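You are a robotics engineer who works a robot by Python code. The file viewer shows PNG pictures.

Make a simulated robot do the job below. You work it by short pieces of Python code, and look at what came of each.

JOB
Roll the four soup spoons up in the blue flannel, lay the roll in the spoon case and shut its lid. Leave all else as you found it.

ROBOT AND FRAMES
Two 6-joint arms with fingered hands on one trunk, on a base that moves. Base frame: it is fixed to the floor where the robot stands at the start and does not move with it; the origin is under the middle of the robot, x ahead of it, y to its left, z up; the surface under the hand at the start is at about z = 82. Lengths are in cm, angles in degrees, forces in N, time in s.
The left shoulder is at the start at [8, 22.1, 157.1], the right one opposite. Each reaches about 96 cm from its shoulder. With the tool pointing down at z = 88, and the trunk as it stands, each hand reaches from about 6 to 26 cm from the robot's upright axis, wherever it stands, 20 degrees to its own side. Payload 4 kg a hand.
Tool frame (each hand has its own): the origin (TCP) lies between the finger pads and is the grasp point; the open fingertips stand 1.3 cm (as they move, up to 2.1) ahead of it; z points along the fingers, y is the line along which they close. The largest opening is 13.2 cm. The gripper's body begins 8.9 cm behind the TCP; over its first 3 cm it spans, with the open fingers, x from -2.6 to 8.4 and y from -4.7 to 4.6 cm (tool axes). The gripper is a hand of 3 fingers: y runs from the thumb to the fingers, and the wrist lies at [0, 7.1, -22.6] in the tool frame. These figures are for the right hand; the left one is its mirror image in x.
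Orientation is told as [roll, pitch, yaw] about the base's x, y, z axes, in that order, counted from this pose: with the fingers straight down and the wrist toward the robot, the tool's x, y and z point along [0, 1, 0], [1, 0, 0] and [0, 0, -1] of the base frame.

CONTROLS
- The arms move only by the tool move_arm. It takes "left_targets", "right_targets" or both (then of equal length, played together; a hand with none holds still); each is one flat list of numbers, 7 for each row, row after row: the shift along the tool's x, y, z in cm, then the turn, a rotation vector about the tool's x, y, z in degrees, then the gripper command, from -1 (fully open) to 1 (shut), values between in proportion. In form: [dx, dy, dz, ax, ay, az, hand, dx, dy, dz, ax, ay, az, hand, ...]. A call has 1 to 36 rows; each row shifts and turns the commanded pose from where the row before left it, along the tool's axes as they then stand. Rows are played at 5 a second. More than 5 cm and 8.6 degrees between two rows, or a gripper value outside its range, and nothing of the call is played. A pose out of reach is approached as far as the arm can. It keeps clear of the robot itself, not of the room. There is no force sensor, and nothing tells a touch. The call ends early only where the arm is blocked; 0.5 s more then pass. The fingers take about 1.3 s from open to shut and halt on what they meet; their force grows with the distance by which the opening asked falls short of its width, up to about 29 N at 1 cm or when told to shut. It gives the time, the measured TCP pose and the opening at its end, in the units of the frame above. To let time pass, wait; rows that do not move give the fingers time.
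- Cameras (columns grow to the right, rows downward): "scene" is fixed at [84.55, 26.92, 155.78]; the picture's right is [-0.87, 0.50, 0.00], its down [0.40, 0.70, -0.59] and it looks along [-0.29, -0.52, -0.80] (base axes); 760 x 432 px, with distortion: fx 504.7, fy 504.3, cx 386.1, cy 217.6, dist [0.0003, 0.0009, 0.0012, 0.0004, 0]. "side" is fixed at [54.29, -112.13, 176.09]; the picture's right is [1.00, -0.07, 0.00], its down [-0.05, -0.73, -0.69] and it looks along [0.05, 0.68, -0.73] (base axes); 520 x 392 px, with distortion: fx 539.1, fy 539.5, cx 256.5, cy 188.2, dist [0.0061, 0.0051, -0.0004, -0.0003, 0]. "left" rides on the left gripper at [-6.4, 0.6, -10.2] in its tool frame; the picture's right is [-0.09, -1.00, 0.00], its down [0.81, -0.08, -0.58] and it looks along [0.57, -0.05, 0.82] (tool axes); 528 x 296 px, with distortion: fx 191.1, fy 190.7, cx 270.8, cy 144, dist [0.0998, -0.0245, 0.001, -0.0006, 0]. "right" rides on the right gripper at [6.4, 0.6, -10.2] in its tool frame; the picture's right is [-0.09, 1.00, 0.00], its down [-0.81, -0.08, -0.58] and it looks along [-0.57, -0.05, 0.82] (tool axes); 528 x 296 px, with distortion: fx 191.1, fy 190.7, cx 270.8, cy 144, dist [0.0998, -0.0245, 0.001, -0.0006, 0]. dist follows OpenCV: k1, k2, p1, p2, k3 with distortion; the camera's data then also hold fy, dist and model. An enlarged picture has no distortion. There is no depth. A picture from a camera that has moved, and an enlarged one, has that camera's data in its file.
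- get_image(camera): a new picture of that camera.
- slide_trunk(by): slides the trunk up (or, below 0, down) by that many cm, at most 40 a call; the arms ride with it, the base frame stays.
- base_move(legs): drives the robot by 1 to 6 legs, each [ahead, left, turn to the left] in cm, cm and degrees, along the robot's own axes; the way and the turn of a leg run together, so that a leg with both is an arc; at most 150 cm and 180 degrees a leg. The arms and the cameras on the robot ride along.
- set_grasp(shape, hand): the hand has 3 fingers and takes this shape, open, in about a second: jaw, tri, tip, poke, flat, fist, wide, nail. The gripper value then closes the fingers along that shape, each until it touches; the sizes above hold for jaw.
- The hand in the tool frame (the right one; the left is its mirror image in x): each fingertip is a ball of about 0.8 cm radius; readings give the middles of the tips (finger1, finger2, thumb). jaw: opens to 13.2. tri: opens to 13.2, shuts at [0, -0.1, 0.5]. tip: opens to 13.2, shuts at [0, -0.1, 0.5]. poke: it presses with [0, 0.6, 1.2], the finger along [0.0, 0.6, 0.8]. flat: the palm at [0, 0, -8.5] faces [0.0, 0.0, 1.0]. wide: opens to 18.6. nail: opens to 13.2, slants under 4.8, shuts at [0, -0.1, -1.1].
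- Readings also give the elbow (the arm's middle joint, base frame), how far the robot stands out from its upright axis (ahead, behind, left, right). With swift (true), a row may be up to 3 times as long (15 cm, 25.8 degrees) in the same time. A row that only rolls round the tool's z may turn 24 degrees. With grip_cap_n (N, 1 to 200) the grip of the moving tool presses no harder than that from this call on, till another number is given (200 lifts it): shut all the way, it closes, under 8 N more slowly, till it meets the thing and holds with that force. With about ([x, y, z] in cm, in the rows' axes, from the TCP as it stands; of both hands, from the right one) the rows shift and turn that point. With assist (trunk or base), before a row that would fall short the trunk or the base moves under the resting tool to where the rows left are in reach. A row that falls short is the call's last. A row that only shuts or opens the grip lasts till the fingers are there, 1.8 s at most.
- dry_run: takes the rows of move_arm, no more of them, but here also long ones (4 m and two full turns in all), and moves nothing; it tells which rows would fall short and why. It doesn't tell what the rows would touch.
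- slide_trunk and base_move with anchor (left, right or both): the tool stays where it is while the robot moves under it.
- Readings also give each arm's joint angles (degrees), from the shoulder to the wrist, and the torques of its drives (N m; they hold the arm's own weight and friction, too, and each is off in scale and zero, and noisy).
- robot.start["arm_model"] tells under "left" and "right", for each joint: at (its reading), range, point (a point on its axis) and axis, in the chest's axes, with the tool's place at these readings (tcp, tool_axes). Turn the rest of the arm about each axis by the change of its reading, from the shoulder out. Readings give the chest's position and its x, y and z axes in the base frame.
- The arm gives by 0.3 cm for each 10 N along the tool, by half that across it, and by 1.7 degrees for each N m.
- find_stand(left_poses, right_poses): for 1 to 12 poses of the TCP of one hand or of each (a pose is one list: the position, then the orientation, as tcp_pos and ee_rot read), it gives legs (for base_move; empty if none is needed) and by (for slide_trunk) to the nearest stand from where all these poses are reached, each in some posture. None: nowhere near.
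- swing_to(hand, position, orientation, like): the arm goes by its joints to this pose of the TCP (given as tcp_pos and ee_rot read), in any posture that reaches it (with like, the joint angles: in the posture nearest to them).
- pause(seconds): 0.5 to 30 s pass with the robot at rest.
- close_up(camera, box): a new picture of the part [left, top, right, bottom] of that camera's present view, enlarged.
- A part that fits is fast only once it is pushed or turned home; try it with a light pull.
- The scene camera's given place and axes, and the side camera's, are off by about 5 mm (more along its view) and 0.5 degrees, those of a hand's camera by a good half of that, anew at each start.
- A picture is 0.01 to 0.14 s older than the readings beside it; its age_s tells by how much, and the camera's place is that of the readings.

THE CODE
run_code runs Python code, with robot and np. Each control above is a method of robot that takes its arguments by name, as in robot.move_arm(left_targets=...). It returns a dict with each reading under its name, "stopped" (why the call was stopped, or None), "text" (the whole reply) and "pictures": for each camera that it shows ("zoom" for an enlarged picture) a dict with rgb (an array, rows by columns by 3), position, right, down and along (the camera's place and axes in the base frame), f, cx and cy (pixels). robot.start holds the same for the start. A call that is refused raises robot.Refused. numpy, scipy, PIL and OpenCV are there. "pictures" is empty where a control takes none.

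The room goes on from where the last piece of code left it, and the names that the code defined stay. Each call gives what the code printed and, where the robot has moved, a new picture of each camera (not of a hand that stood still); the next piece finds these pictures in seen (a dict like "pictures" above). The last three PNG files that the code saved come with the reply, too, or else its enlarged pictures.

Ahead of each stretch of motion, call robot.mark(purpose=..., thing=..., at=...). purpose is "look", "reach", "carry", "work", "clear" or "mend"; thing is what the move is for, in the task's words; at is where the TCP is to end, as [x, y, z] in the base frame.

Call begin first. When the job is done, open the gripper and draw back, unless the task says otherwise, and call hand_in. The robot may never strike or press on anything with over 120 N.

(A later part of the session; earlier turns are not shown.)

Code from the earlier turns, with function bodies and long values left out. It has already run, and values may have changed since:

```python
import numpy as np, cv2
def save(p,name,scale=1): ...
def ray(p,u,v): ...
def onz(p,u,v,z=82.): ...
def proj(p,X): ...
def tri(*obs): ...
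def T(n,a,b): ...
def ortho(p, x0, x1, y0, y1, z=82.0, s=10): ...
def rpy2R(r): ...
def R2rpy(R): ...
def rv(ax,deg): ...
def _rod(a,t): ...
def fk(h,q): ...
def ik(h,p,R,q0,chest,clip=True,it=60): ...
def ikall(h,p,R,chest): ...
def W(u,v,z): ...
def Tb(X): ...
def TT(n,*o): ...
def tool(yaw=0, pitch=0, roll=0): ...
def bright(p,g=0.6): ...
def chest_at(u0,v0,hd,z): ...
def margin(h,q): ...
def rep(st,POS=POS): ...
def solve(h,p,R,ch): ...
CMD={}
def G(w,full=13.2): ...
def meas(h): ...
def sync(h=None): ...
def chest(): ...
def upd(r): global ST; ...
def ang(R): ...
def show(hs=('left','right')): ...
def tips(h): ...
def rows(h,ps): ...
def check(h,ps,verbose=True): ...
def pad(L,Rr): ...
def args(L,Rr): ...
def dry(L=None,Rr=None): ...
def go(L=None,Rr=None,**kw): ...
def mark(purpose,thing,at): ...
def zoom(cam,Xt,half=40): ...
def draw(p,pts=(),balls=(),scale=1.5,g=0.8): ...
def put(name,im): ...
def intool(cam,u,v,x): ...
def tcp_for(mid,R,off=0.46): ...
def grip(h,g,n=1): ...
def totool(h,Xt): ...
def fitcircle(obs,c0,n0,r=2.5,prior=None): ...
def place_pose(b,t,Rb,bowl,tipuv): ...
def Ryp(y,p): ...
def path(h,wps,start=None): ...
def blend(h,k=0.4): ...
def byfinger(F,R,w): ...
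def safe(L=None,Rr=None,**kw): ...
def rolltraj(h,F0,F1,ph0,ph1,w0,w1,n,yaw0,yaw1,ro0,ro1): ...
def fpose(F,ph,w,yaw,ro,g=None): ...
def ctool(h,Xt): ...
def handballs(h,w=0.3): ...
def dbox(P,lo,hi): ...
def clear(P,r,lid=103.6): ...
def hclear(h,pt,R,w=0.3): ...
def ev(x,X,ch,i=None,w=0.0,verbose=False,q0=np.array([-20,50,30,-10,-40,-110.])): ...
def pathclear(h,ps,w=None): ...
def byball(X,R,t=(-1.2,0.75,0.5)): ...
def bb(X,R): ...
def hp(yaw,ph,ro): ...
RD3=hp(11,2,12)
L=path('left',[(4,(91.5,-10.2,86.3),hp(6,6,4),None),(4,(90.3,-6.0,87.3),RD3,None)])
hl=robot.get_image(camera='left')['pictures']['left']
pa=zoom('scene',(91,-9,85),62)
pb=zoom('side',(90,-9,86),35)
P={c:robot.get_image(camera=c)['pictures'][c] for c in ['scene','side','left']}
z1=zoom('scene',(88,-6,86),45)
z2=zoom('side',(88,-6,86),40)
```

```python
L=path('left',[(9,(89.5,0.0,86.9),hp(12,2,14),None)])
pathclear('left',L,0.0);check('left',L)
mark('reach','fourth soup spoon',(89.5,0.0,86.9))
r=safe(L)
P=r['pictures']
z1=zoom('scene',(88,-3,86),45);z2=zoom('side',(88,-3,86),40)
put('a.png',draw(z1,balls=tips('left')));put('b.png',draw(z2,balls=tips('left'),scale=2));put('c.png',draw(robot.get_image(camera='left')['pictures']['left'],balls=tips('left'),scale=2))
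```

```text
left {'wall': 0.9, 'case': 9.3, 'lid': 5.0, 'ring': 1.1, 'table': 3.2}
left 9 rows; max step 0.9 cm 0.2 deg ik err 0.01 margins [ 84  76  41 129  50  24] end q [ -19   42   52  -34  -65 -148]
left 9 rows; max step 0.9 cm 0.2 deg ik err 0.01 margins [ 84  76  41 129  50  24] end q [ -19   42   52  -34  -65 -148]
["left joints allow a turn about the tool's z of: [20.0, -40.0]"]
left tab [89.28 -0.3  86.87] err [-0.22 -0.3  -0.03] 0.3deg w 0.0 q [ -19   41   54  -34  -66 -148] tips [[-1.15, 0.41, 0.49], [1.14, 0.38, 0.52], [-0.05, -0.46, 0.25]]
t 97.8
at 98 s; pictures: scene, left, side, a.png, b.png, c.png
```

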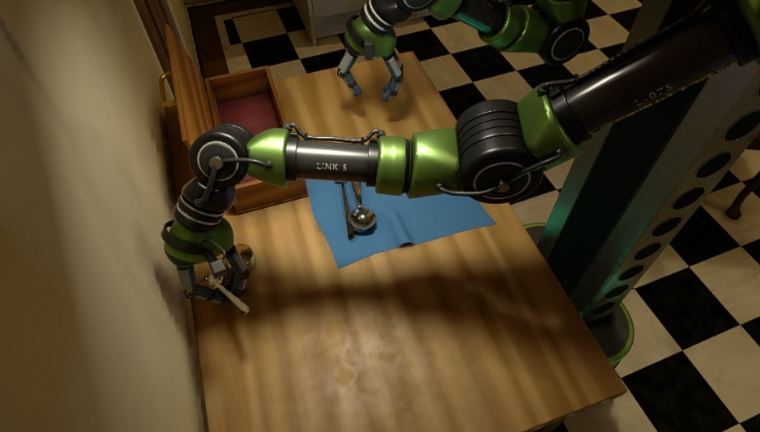

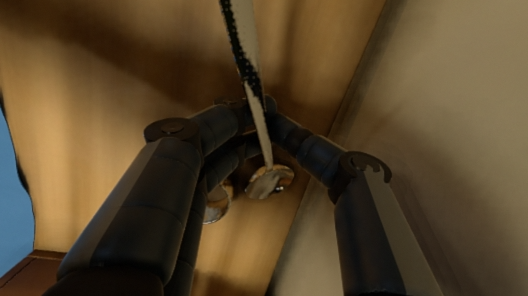

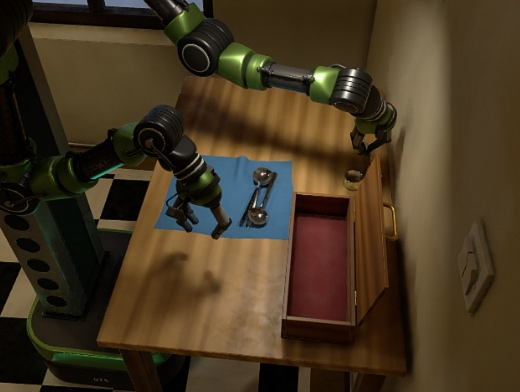

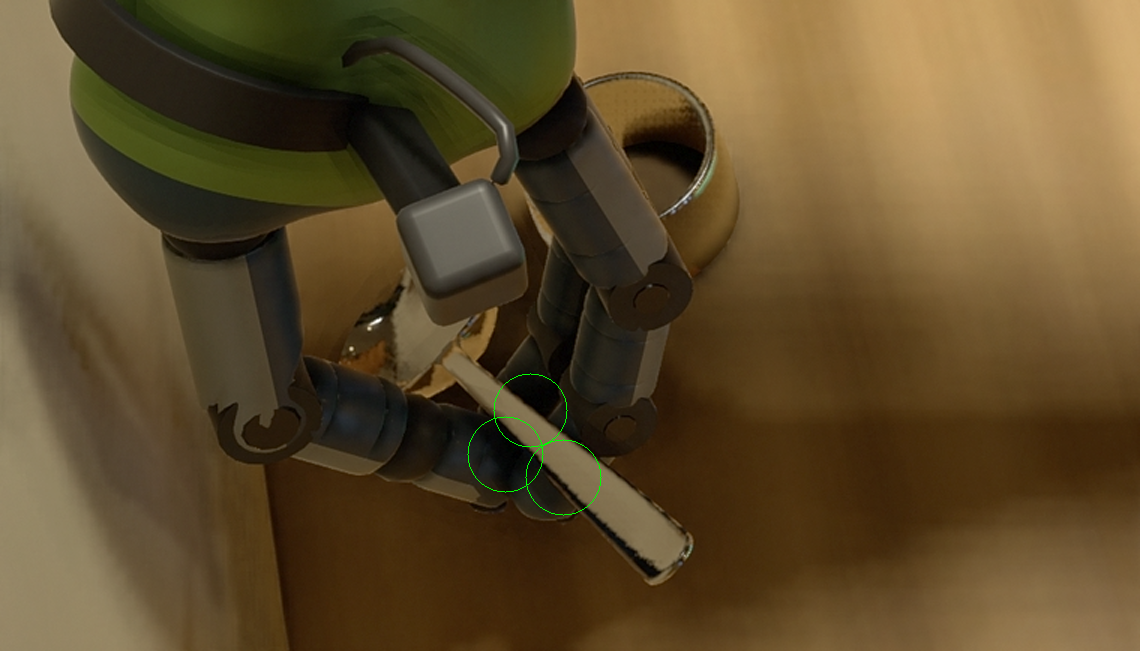

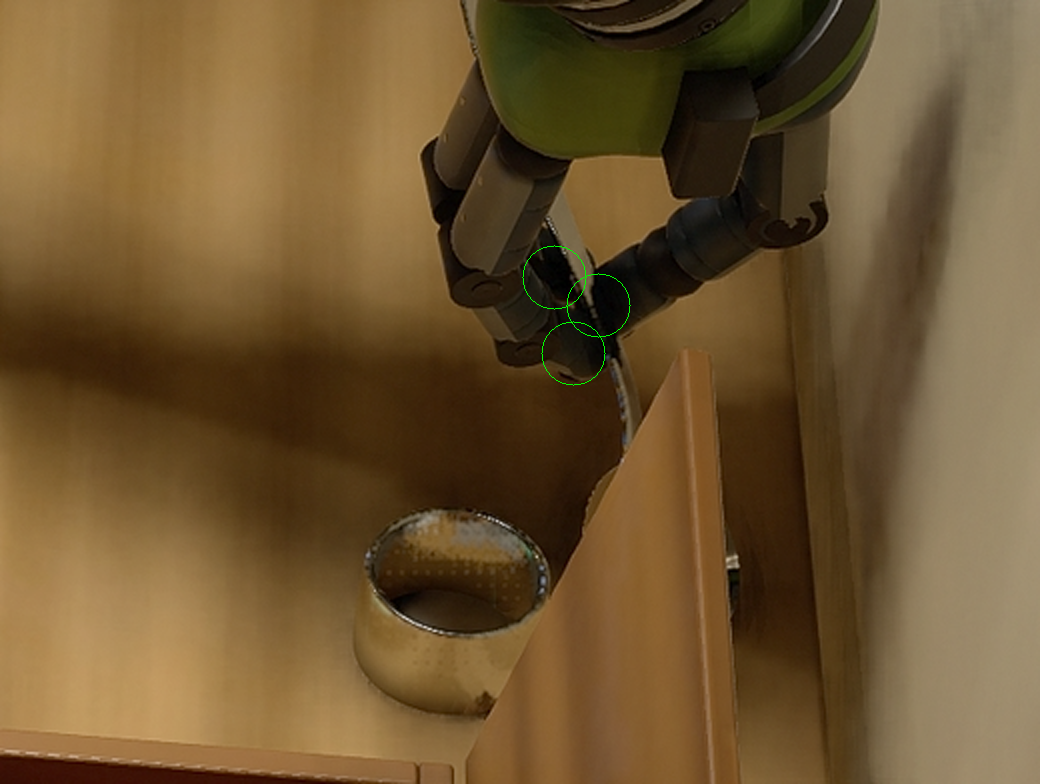

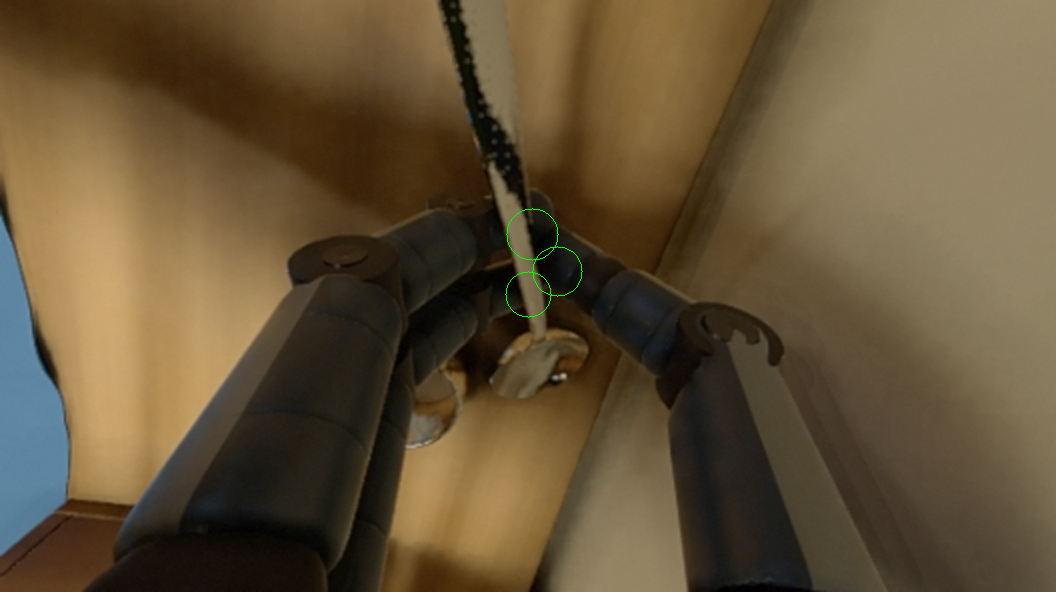

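```python
pl=robot.get_image(camera='left')['pictures']['left']
def u15(x,y,s=1.5): return ((x+.5)/s-.5,(y+.5)/s-.5)
J=TT('junction',(z1,*u15(450,352)),(z2,*u15(624,460,2)))
J2=TT('junction sl',(z1,*u15(450,352)),(pl,*u15(539+8,335+12,2)))
for z in (82.5,83,83.5): print(z,Tb(onz(z1,*u15(418,340),z)),Tb(onz(pl,*u15(540+8,364+12,2),z)))
o,d=ray(z1,*u15(668,560))
for z in np.arange(87,93,0.5):
    X=Tb(o+d*(z-o[2])/d[2]);print(np.round(X,1),np.linalg.norm(X-J).round(2),proj(z2,W(*X))[0]*2)
print(tips('left'))
zl=robot.close_up(camera='left',box=[180,40,360,220])['pictures']['zoom']
put('c.png',draw(zl,balls=tips('left'),scale=2,g=0.55))
z3=zoom('side',(88,1,88),36);put('b.png',draw(z3,balls=tips('left'),scale=2,g=0.55))
```

```text
junction base [ 88.34 -20.57  85.09] table [90.62 -3.97 85.09] [0.13, 0.13]
junction sl base [ 88.3  -19.63  86.38] table [90.41 -3.05 86.38] [0.12, 0.12]
82.5 [91.86 -6.22 82.5 ] [91.72 -6.56 82.5 ]
83 [91.76 -5.89 83.  ] [91.59 -6.25 83.  ]
83.5 [91.67 -5.56 83.5 ] [91.45 -5.93 83.5 ]
[86.8  3.7 87. ] 8.73 [482.14 185.85]
[86.8  3.9 87.5] 9.12 [482.18 163.62]
[86.7  4.2 88. ] 9.53 [482.22 141.33]
[86.6  4.5 88.5] 9.96 [482.26 118.99]
[86.6  4.8 89. ] 10.4 [482.3   96.59]
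[86.5  5.1 89.5] 10.85 [482.34  74.13]
[86.5  5.3 90. ] 11.32 [482.38  51.62]
[86.4  5.6 90.5] 11.79 [482.42  29.05]
[86.3  5.9 91. ] 12.27 [482.46   6.42]
[86.3  6.2 91.5] 12.76 [482.5  -16.26]
[86.2  6.5 92. ] 13.26 [482.54 -39.01]
[86.1  6.7 92.5] 13.77 [482.58 -61.8 ]
[[88.64  0.83 86.65]
 [89.13 -1.34 86.08]
 [89.72 -0.1  86.66]]
at 98 s; pictures: c.png, b.png
```

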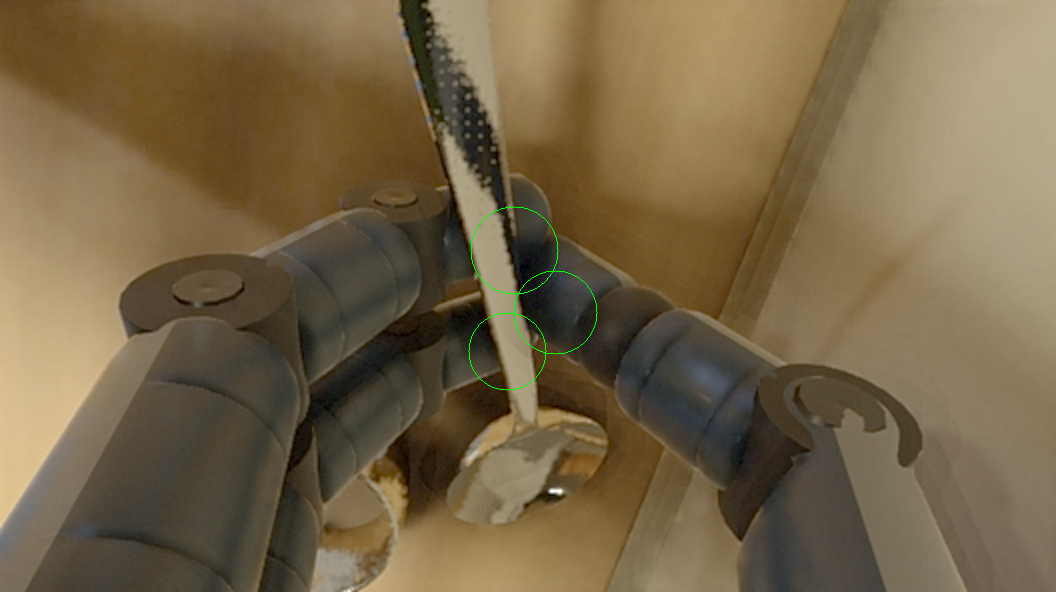

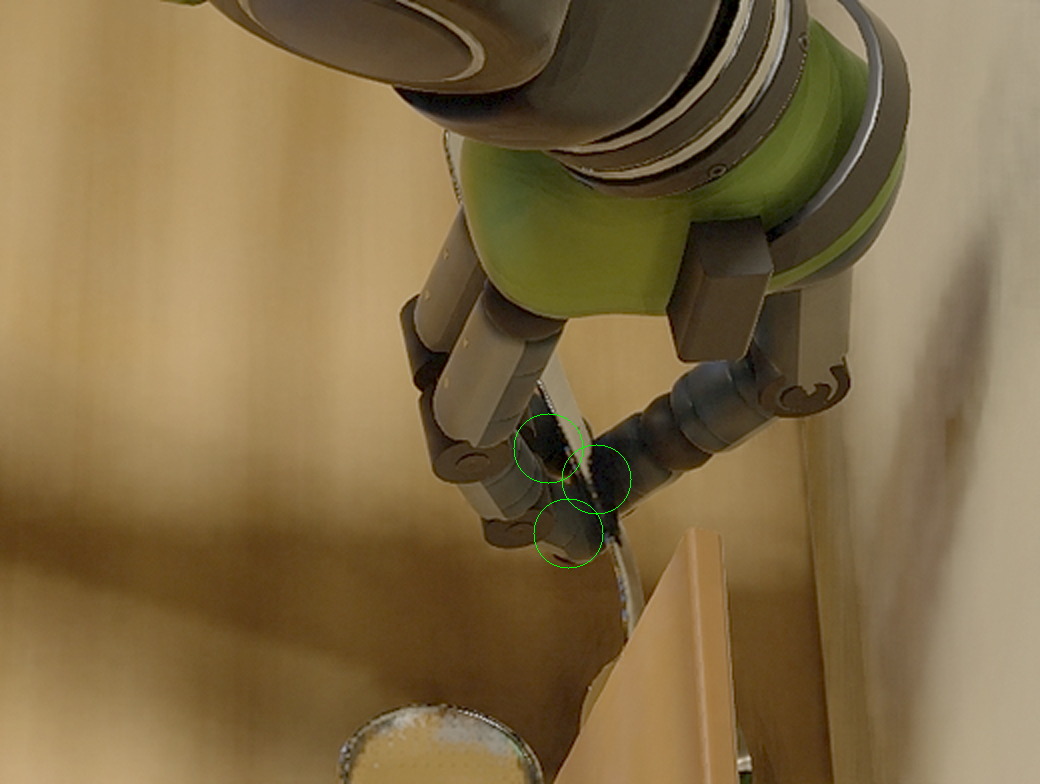

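```python
C=np.array([92.0,-6.9,82.0]);az=np.radians(110)
def arc(d,el): el=np.radians(el);return C+d*np.array([np.cos(az)*np.cos(el),np.sin(az)*np.cos(el),np.sin(el)])
L=path('left',[(2,arc(10.2,39),hp(15,2,18),None),(3,arc(13.7,38),hp(20,2,24),None),(2,arc(14.0,30),hp(20,1,21),None),(3,arc(14.0,20),hp(20,0,16),None)])
pathclear('left',L,0.0);print(arc(14,20))
mark('reach','fourth soup spoon',arc(14,20))
r=safe(L)
def look(c=(88,0,86)):
    global z1,z2,pl,zl
    z1=zoom('scene',c,45);z2=zoom('side',c,40)
    pl=robot.get_image(camera='left')['pictures']['left']
    zl=robot.close_up(camera='left',box=[180,40,360,220])['pictures']['zoom']
    put('a.png',draw(z1,balls=tips('left'),g=0.65));put('b.png',draw(z2,balls=tips('left'),scale=2,g=0.65));put('c.png',draw(zl,balls=tips('left'),scale=2,g=0.6))
look();print(tips('left'))
```

```text
left {'wall': 1.4, 'case': 13.8, 'lid': 7.8, 'ring': 4.1, 'table': 3.1}
[87.5   5.46 86.79]
left 10 rows; max step 1.4 cm 2.6 deg ik err 0.02 margins [ 87  79  48 121  40  25] end q [ -15   39   57  -35  -71 -146]
["left joints allow a turn about the tool's z of: [20.0, -50.0]"]
left tab [87.41  5.23 86.82] err [-0.09 -0.23  0.03] 0.5deg w 0.0 q [ -16   38   59  -35  -72 -147] tips [[-1.22, 0.41, 0.4], [1.19, 0.41, 0.36], [0.02, -0.39, 0.22]]
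t 100.4
[[86.59  6.3  86.78]
 [87.38  4.11 86.14]
 [87.76  5.4  86.6 ]]
at 100 s; pictures: scene, left, side, a.png, b.png, c.png
```

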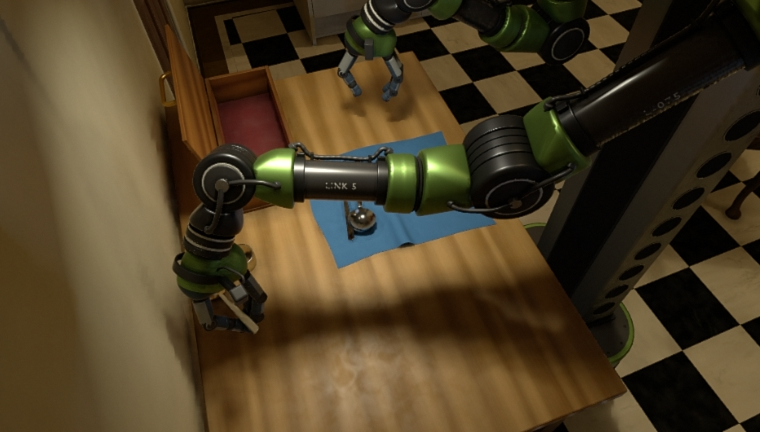

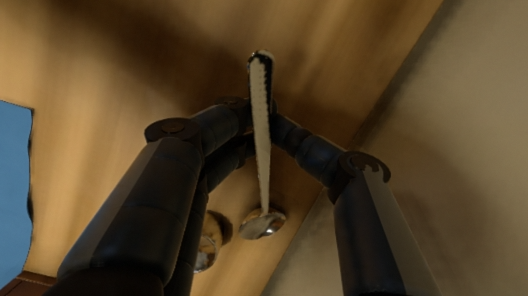

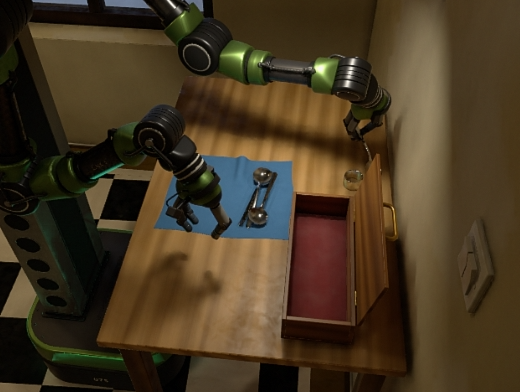

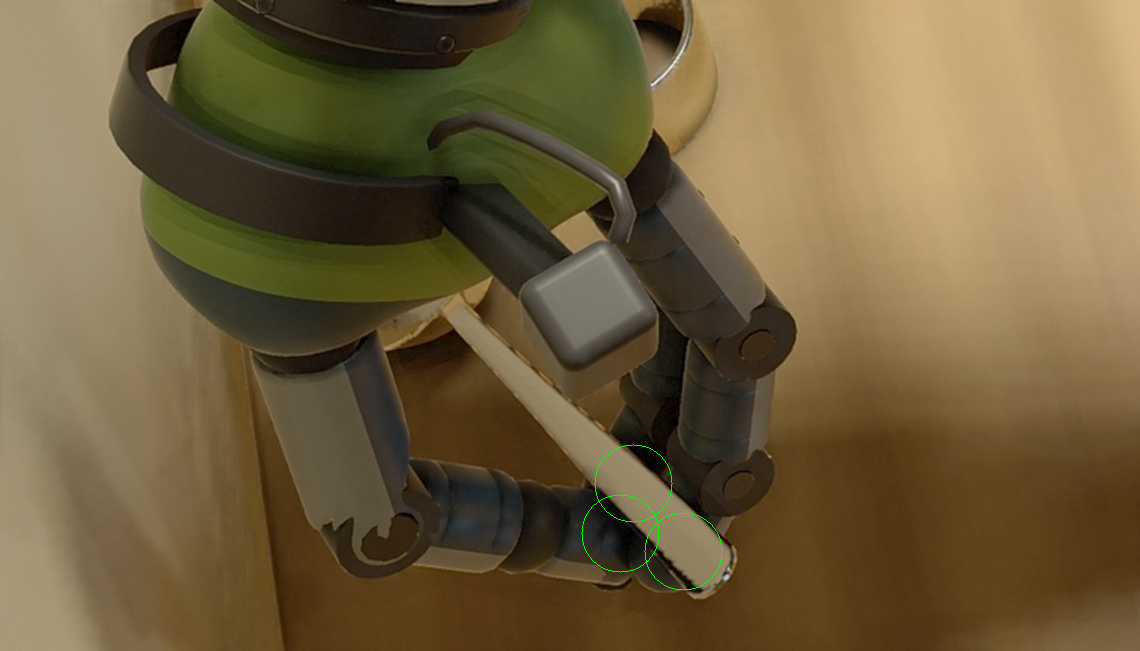

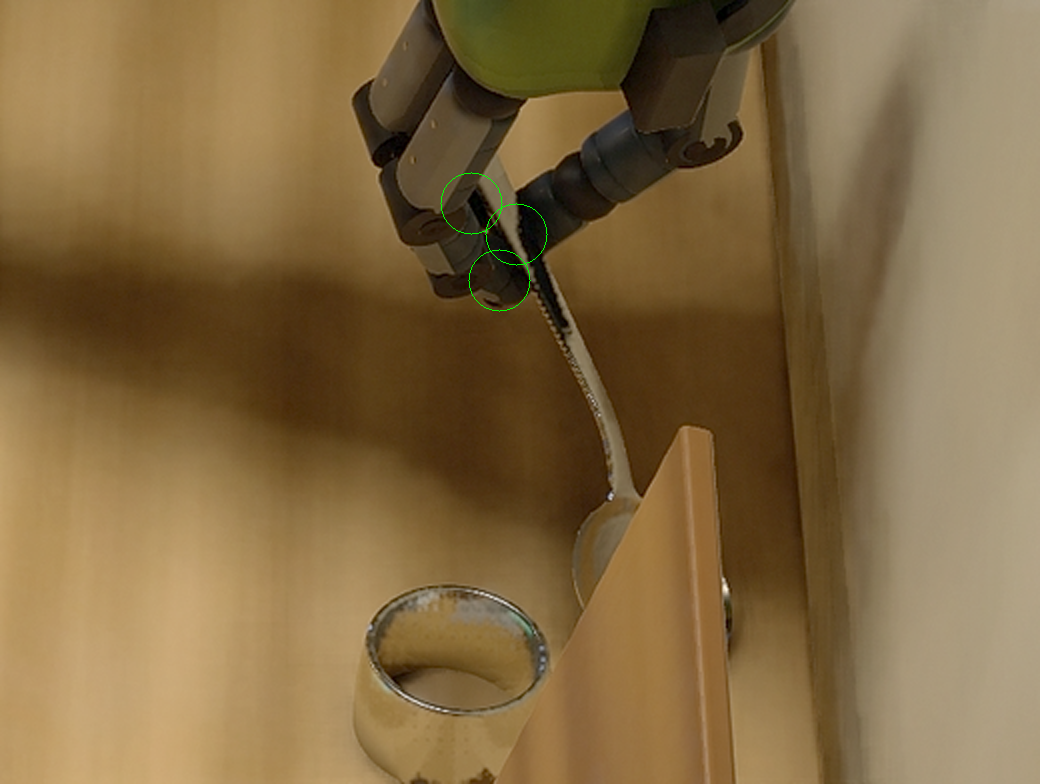

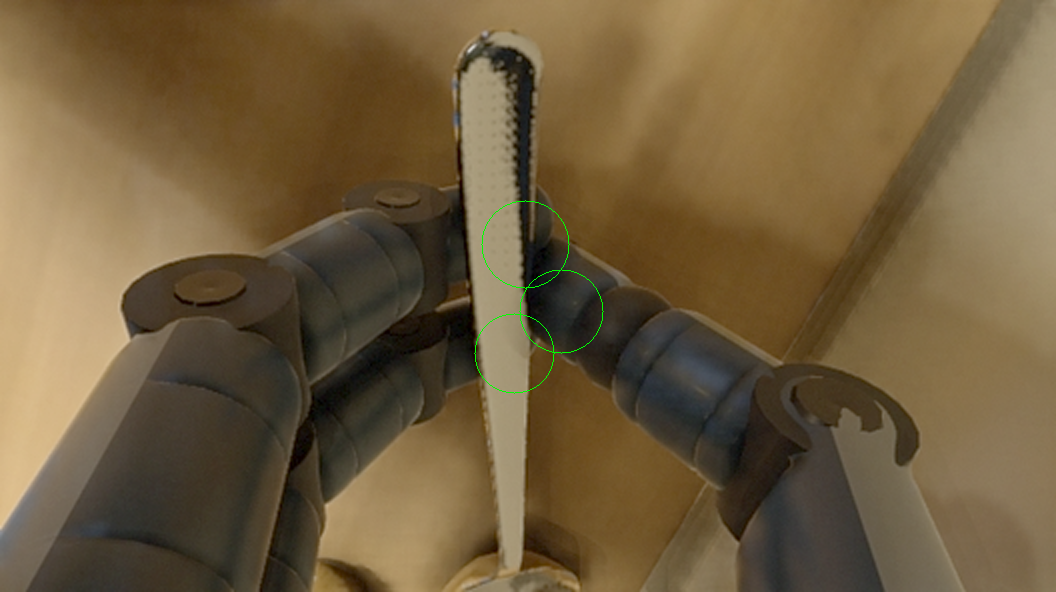

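```python
L=path('left',[(4,(87.5,5.46,86.9),hp(20,-5,16),G(0.7))])
mark('reach','fourth soup spoon',(87.5,5.46,86.9))
r=safe(L)
look((88,2,86));print(tips('left'))
```

```text
left 4 rows; max step 0.0 cm 1.3 deg ik err 0.01 margins [ 92  81  49 130  42  25] end q [ -14   43   51  -32  -73 -147]
["left joints allow a turn about the tool's z of: [20.0, -40.0]"]
left tab [87.28  5.29 86.96] err [-0.22 -0.17  0.06] 0.5deg w 0.65 q [ -15   42   53  -33  -74 -147] tips [[-1.27, 1.22, 0.58], [1.17, 1.09, 0.48], [0.03, -1.33, 0.42]]
t 101.8
[[85.62  6.13 86.87]
 [86.57  3.96 86.26]
 [88.44  5.85 86.44]]
at 102 s; pictures: scene, left, side, a.png, b.png, c.png
```

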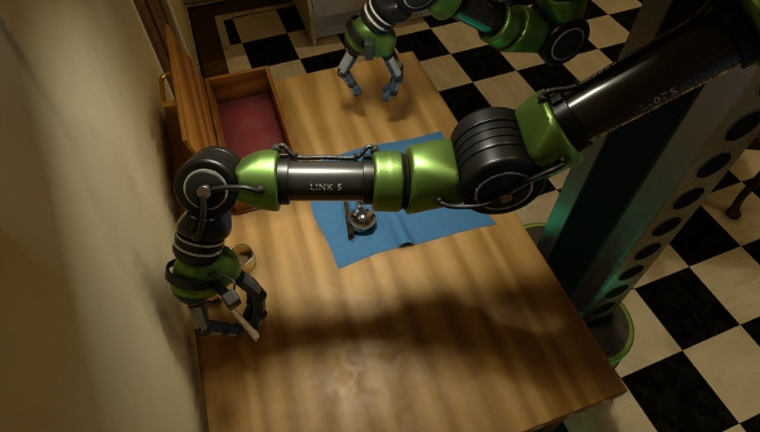

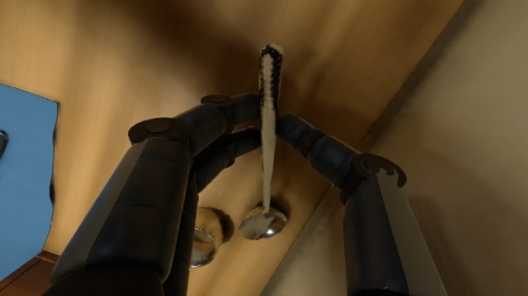

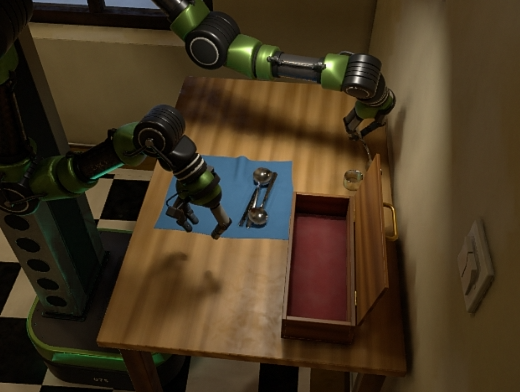

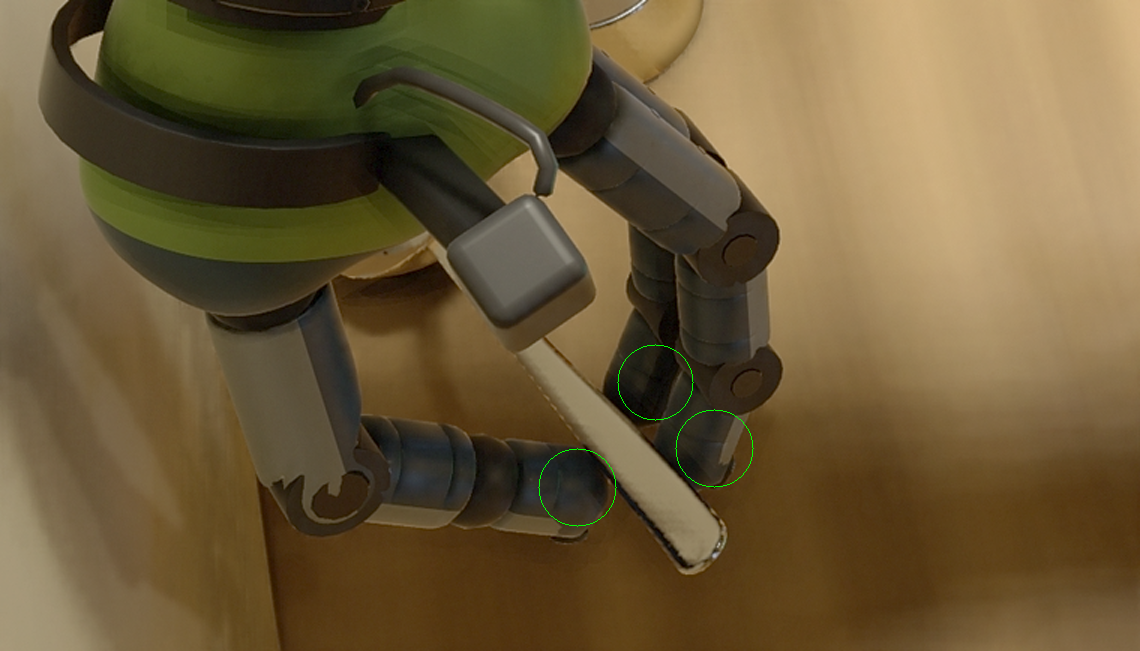

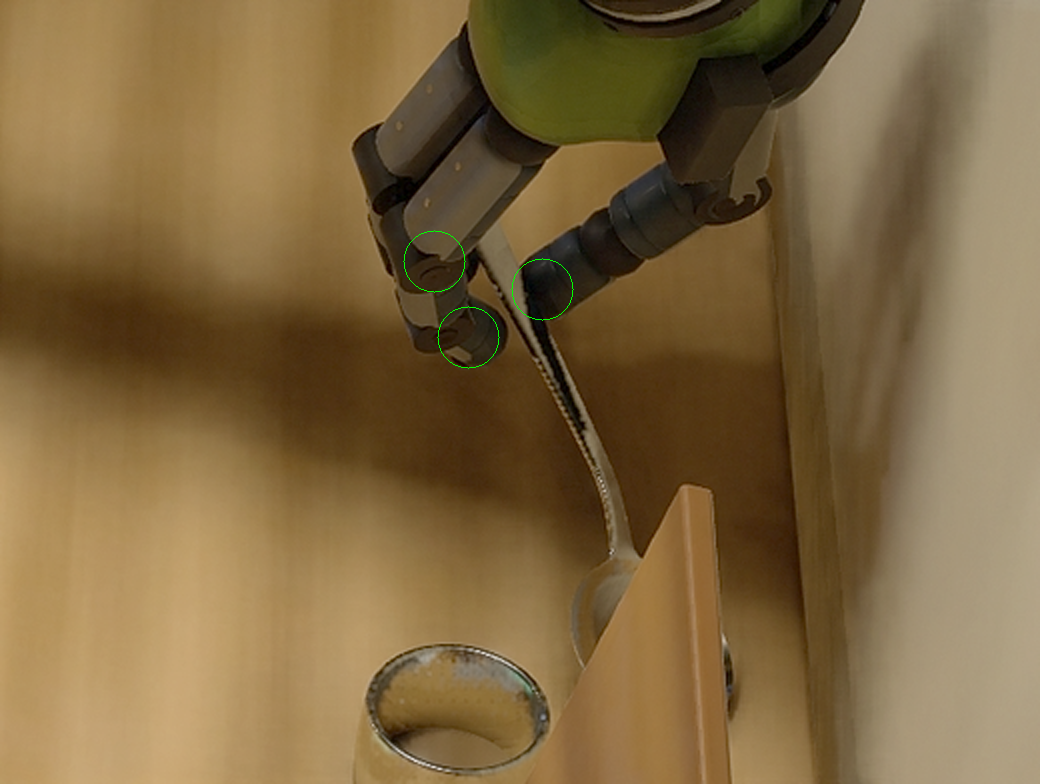

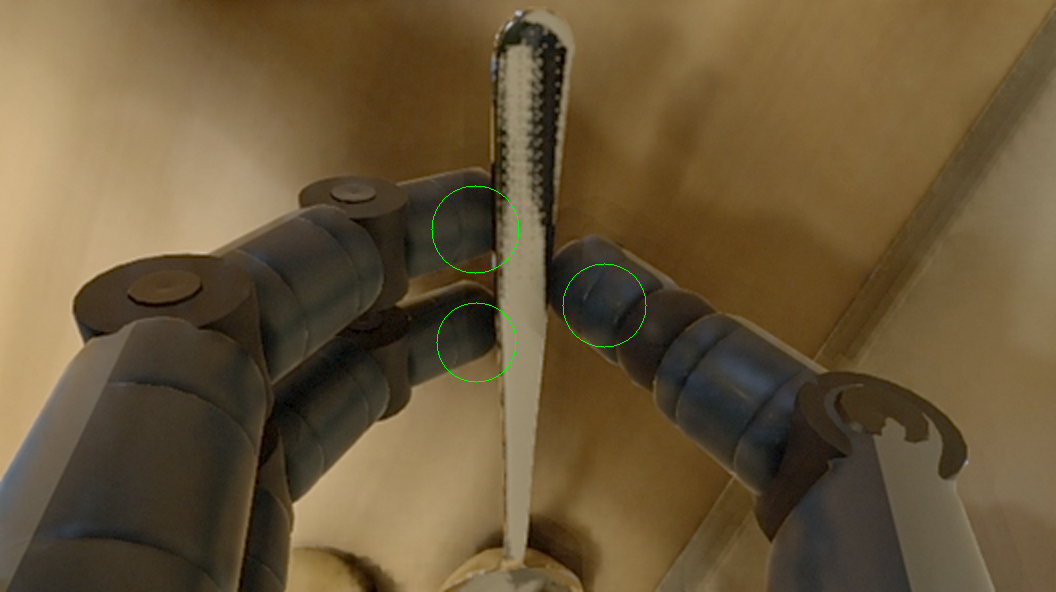

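```python
p,R,g=CMD['left'];F=Tb(p+R@np.array([0,0.35+0.8,0.5]));print(F)
phs=np.r_[-1,4.5,11,18,25,32,39,45.5,51,55]
L=[fpose(F,ph,0.7,20,16) for ph in phs]
pathclear('left',L,0.7)
mark('reach','fourth soup spoon',Tb(L[-1][0]))
r=safe(L)
look((88,2,86));print(tips('left'))
```

```text
[86.35  5.16 86.52]
left {'wall': 2.6, 'case': 10.2, 'lid': 12.0, 'ring': 7.9, 'table': 2.6}
left 10 rows; max step 0.2 cm 7.0 deg ik err 0.01 margins [84 78 54 65 43 25] end q [-23  12  76 -99 -42 -98]
["left joints allow a turn about the tool's z of: [30.0, -300.0]"]
left tab [86.54  4.82 87.59] err [-0.16 -0.1  -0.11] 0.2deg w 0.66 q [-23  12  77 -98 -42 -99] tips [[-1.27, 1.22, 0.58], [1.17, 1.09, 0.48], [0.03, -1.33, 0.42]]
t 104.4
[[85.79  6.24 86.66]
 [86.59  3.99 86.14]
 [87.67  4.95 88.39]]
at 104 s; pictures: scene, left, side, a.png, b.png, c.png
```

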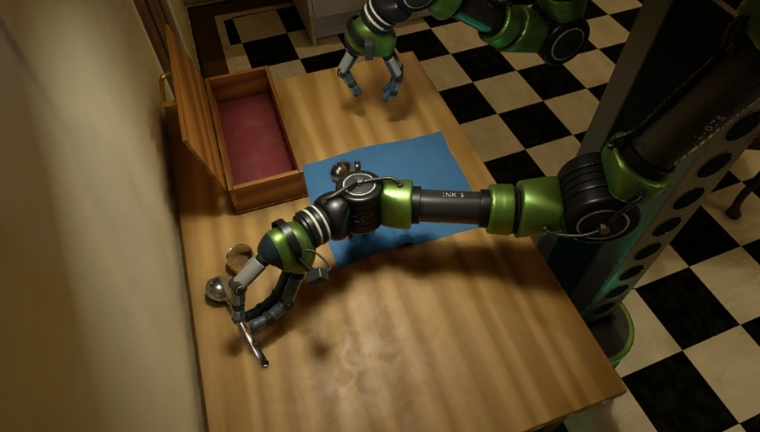

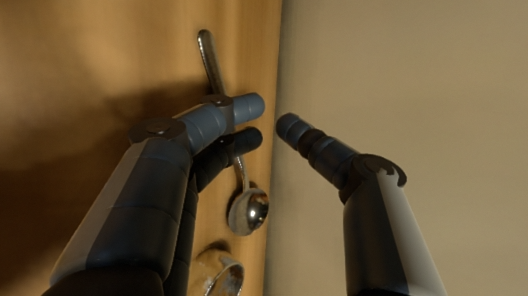

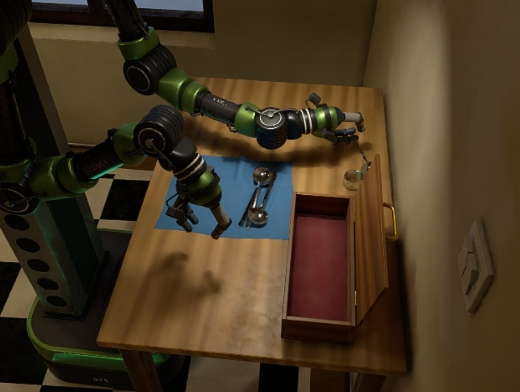

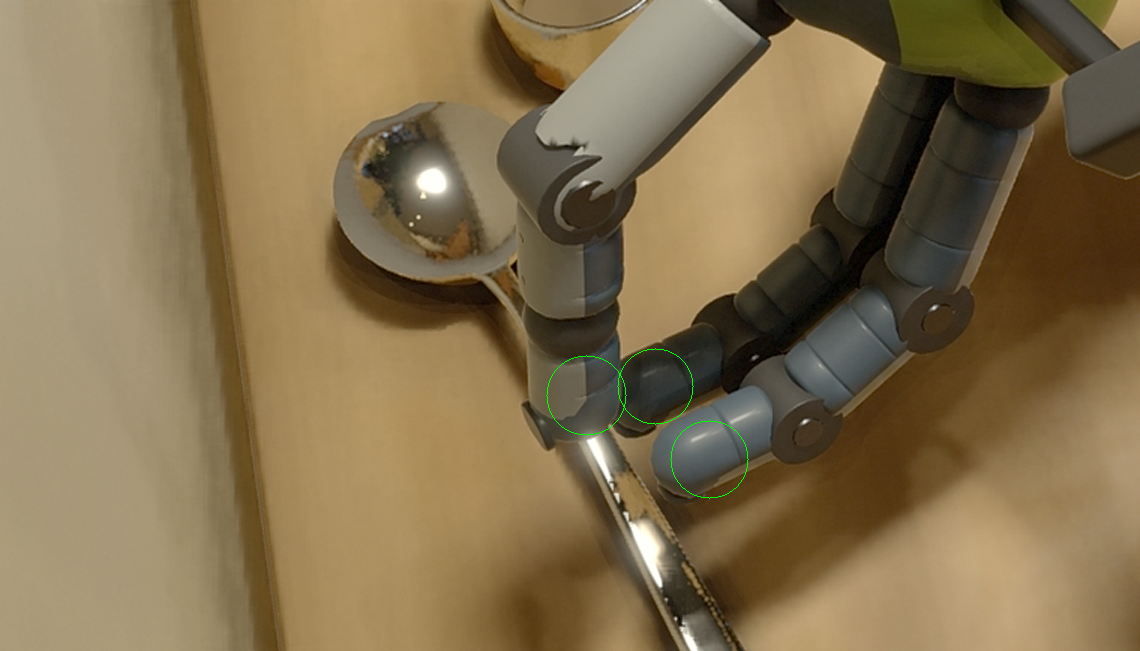

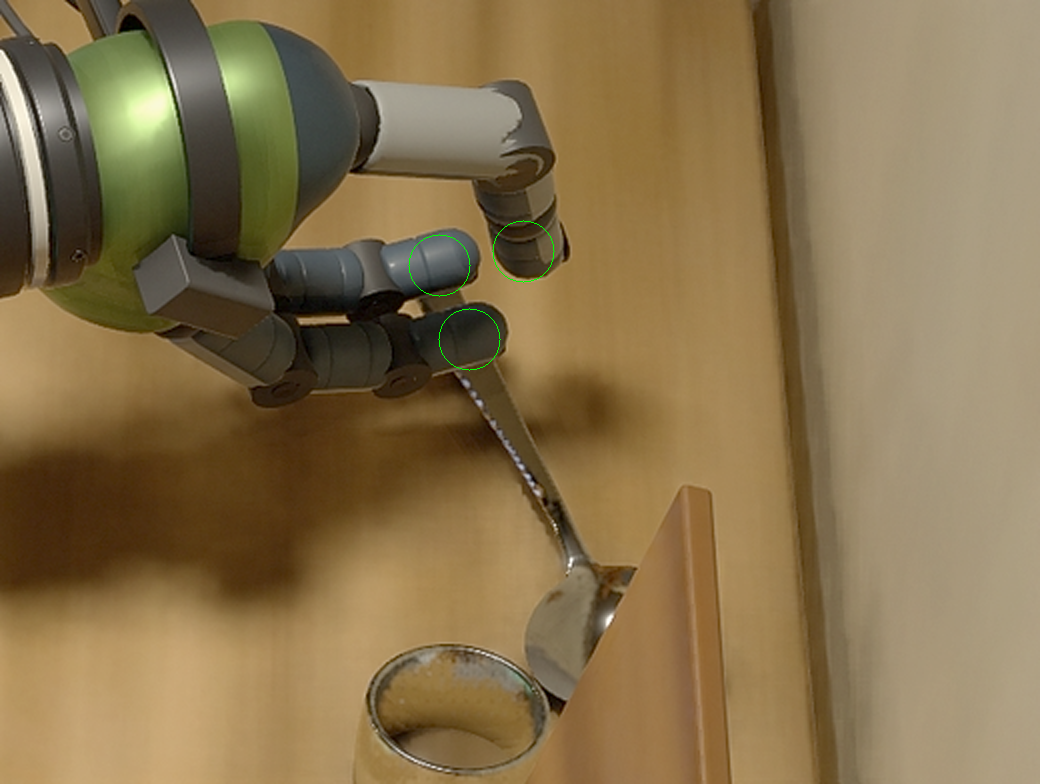

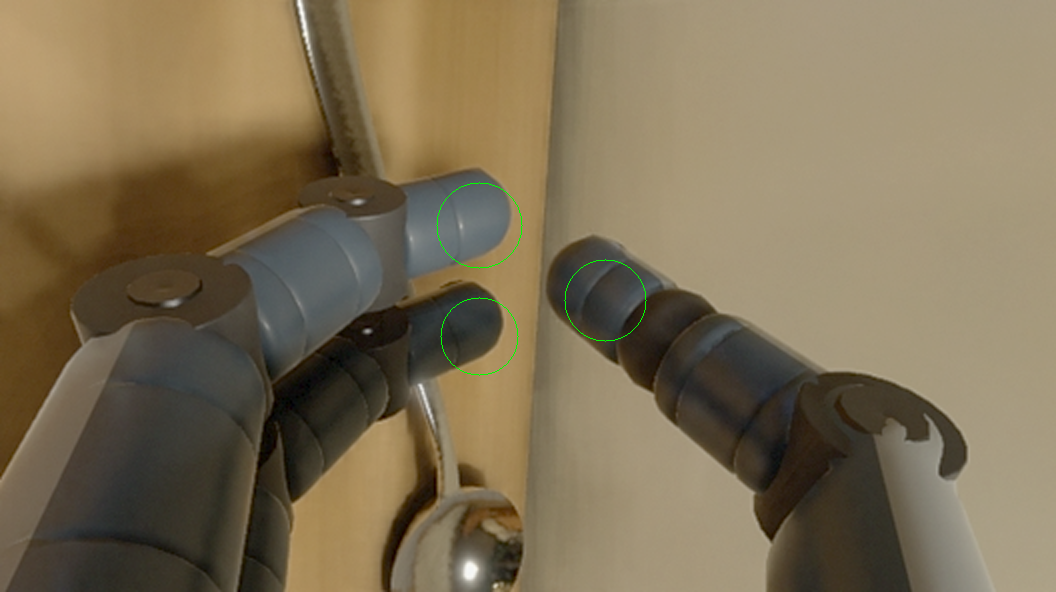

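```python
z1=zoom('scene',(88,2,83),52);z2=zoom('side',(88,0,83),36)
put('a.png',draw(z1,g=0.65));put('b.png',draw(z2,scale=2,g=0.65))
zl=robot.close_up(camera='left',box=[140,130,330,290])['pictures']['zoom'];put('c.png',draw(zl,scale=2,g=0.6))
```

```text
at 104 s; pictures: a.png, b.png, c.png
```

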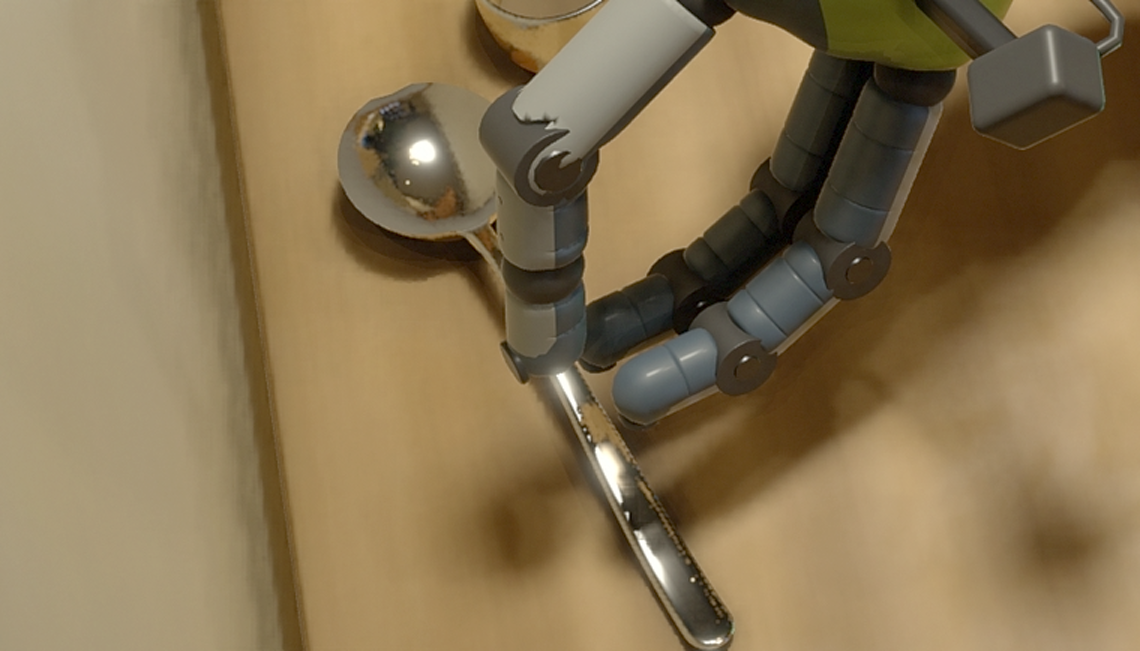

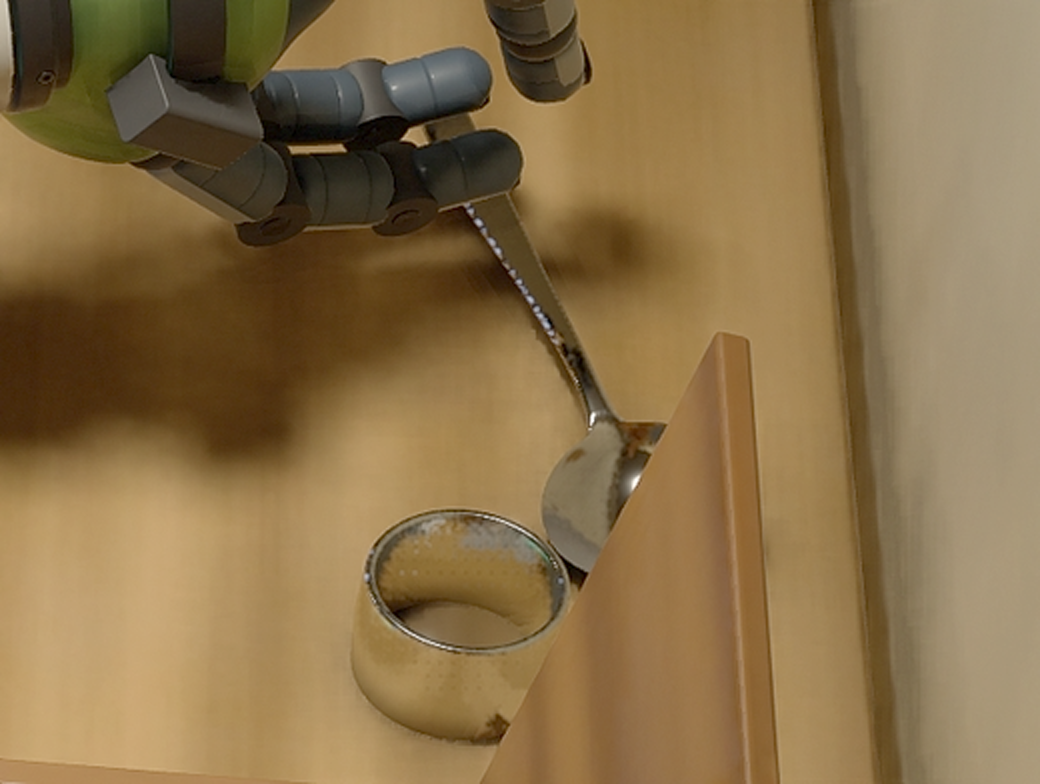

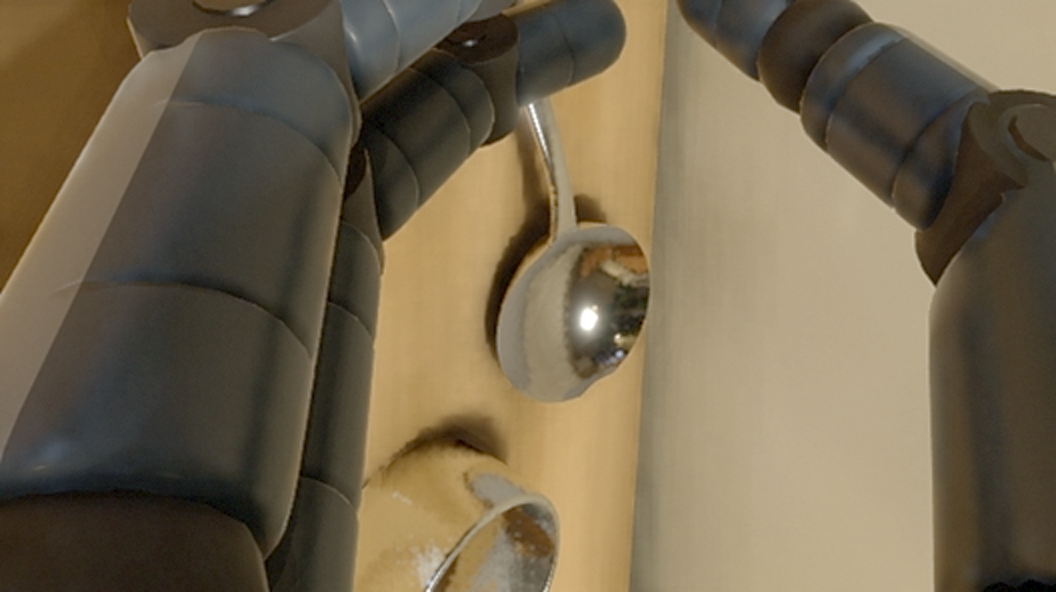

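```python
pl=robot.get_image(camera='left')['pictures']['left']
z1=zoom('scene',(87,5,83),52)
zt=robot.close_up(camera='left',box=[140,10,300,130])['pictures']['zoom']
put('a.png',draw(z1,g=0.65));put('c.png',draw(zt,scale=2,g=0.6))
print(Tb(pl['position']))
```

```text
[76.6   6.18 94.5 ]
at 104 s; pictures: a.png, c.png
```

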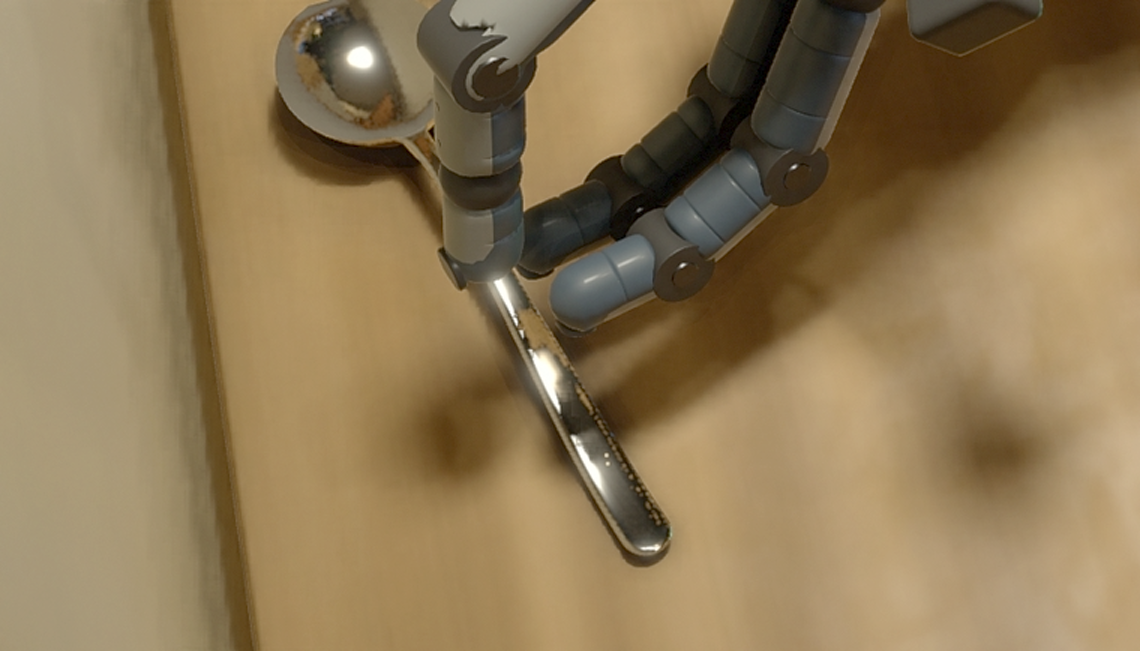

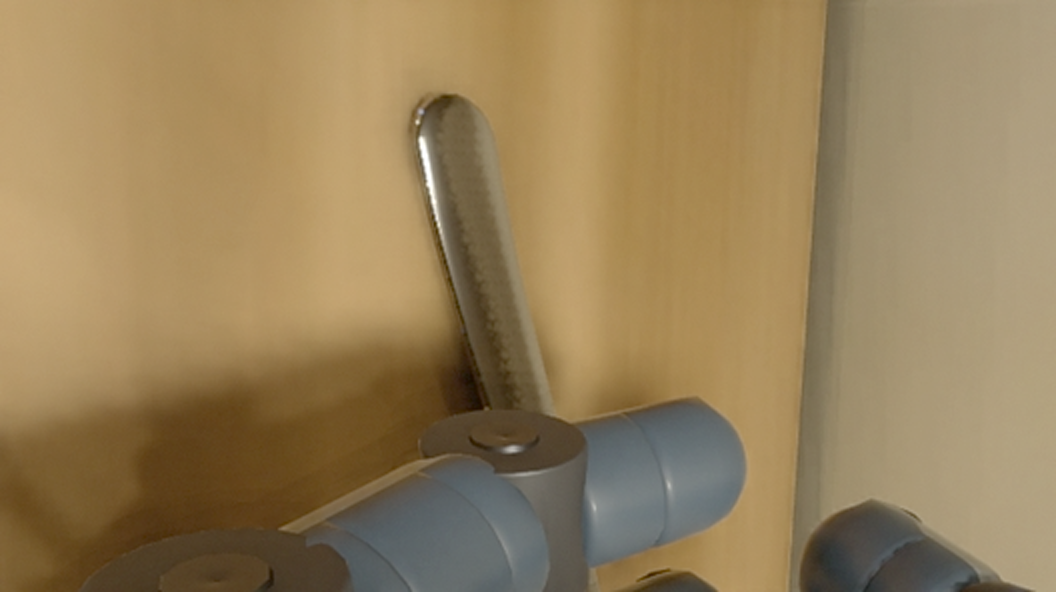

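```python
tp=TT('tip',(z1,*u15(650,553)),(pl,204+4,30+6))
TT('tip nooff',(z1,*u15(650,553)),(zt,*u15(440,94,2)))
J=TT('junction',(z1,*u15(415,138)),(z2,*u15(602,420,2)))
TT('junction L',(z1,*u15(415,138)),(zl,*u15(564,228,2)))
# handle line: planes from the two fixed cameras
def onplane(p,uv,q,a,b):
    o,r=ray(p,*uv);o2,r1=ray(q,*a);_,r2=ray(q,*b);n=np.cross(r1,r2);return Tb(o+r*((o2-o)@n)/(r@n))
for z in (82.3,82.8,83.3,83.6):
    print(z,'scene',np.round(Tb(onz(z1,*u15(505,285),z)),2),np.round(Tb(onz(z1,*u15(570,410),z)),2),np.round(Tb(onz(z1,*u15(650,553),z)),2),'side',np.round(Tb(onz(z2,*u15(570,352,2),z)),2),np.round(Tb(onz(z2,*u15(530,275,2),z)),2),np.round(Tb(onz(z2,*u15(487,198,2),z)),2),np.round(Tb(onz(z2,*u15(447,120,2),z)),2))
```

```text
tip base [86.71 -5.15 81.91] table [86.18 10.89 81.91] [0.25, 0.25]
tip nooff base [86.55 -4.94 81.94] table [85.98 11.06 81.94] [0.49, 0.49]
junction base [ 87.95 -17.75  83.53] table [89.72 -1.27 83.53] [0.04, 0.04]
junction L base [ 88.07 -18.15  82.63] table [89.9  -1.64 82.63] [0.15, 0.15]
82.3 scene [88.45  2.86 82.3 ] [87.5   6.68 82.3 ] [86.34 10.87 82.3 ] side [89.19  2.26 82.3 ] [88.3   4.83 82.3 ] [87.31  7.46 82.3 ] [86.37 10.21 82.3 ]
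82.8 scene [88.38  3.12 82.8 ] [87.43  6.92 82.8 ] [86.28 11.09 82.8 ] side [89.11  1.72 82.8 ] [88.22  4.27 82.8 ] [87.24  6.89 82.8 ] [86.31  9.62 82.8 ]
83.3 scene [88.31  3.39 83.3 ] [87.37  7.16 83.3 ] [86.22 11.3  83.3 ] side [89.03  1.17 83.3 ] [88.15  3.71 83.3 ] [87.17  6.31 83.3 ] [86.24  9.03 83.3 ]
83.6 scene [88.26  3.55 83.6 ] [87.33  7.31 83.6 ] [86.19 11.42 83.6 ] side [88.98  0.84 83.6 ] [88.1   3.38 83.6 ] [87.13  5.97 83.6 ] [86.2   8.68 83.6 ]
at 104 s; pictures: none, as the robot has not moved
```

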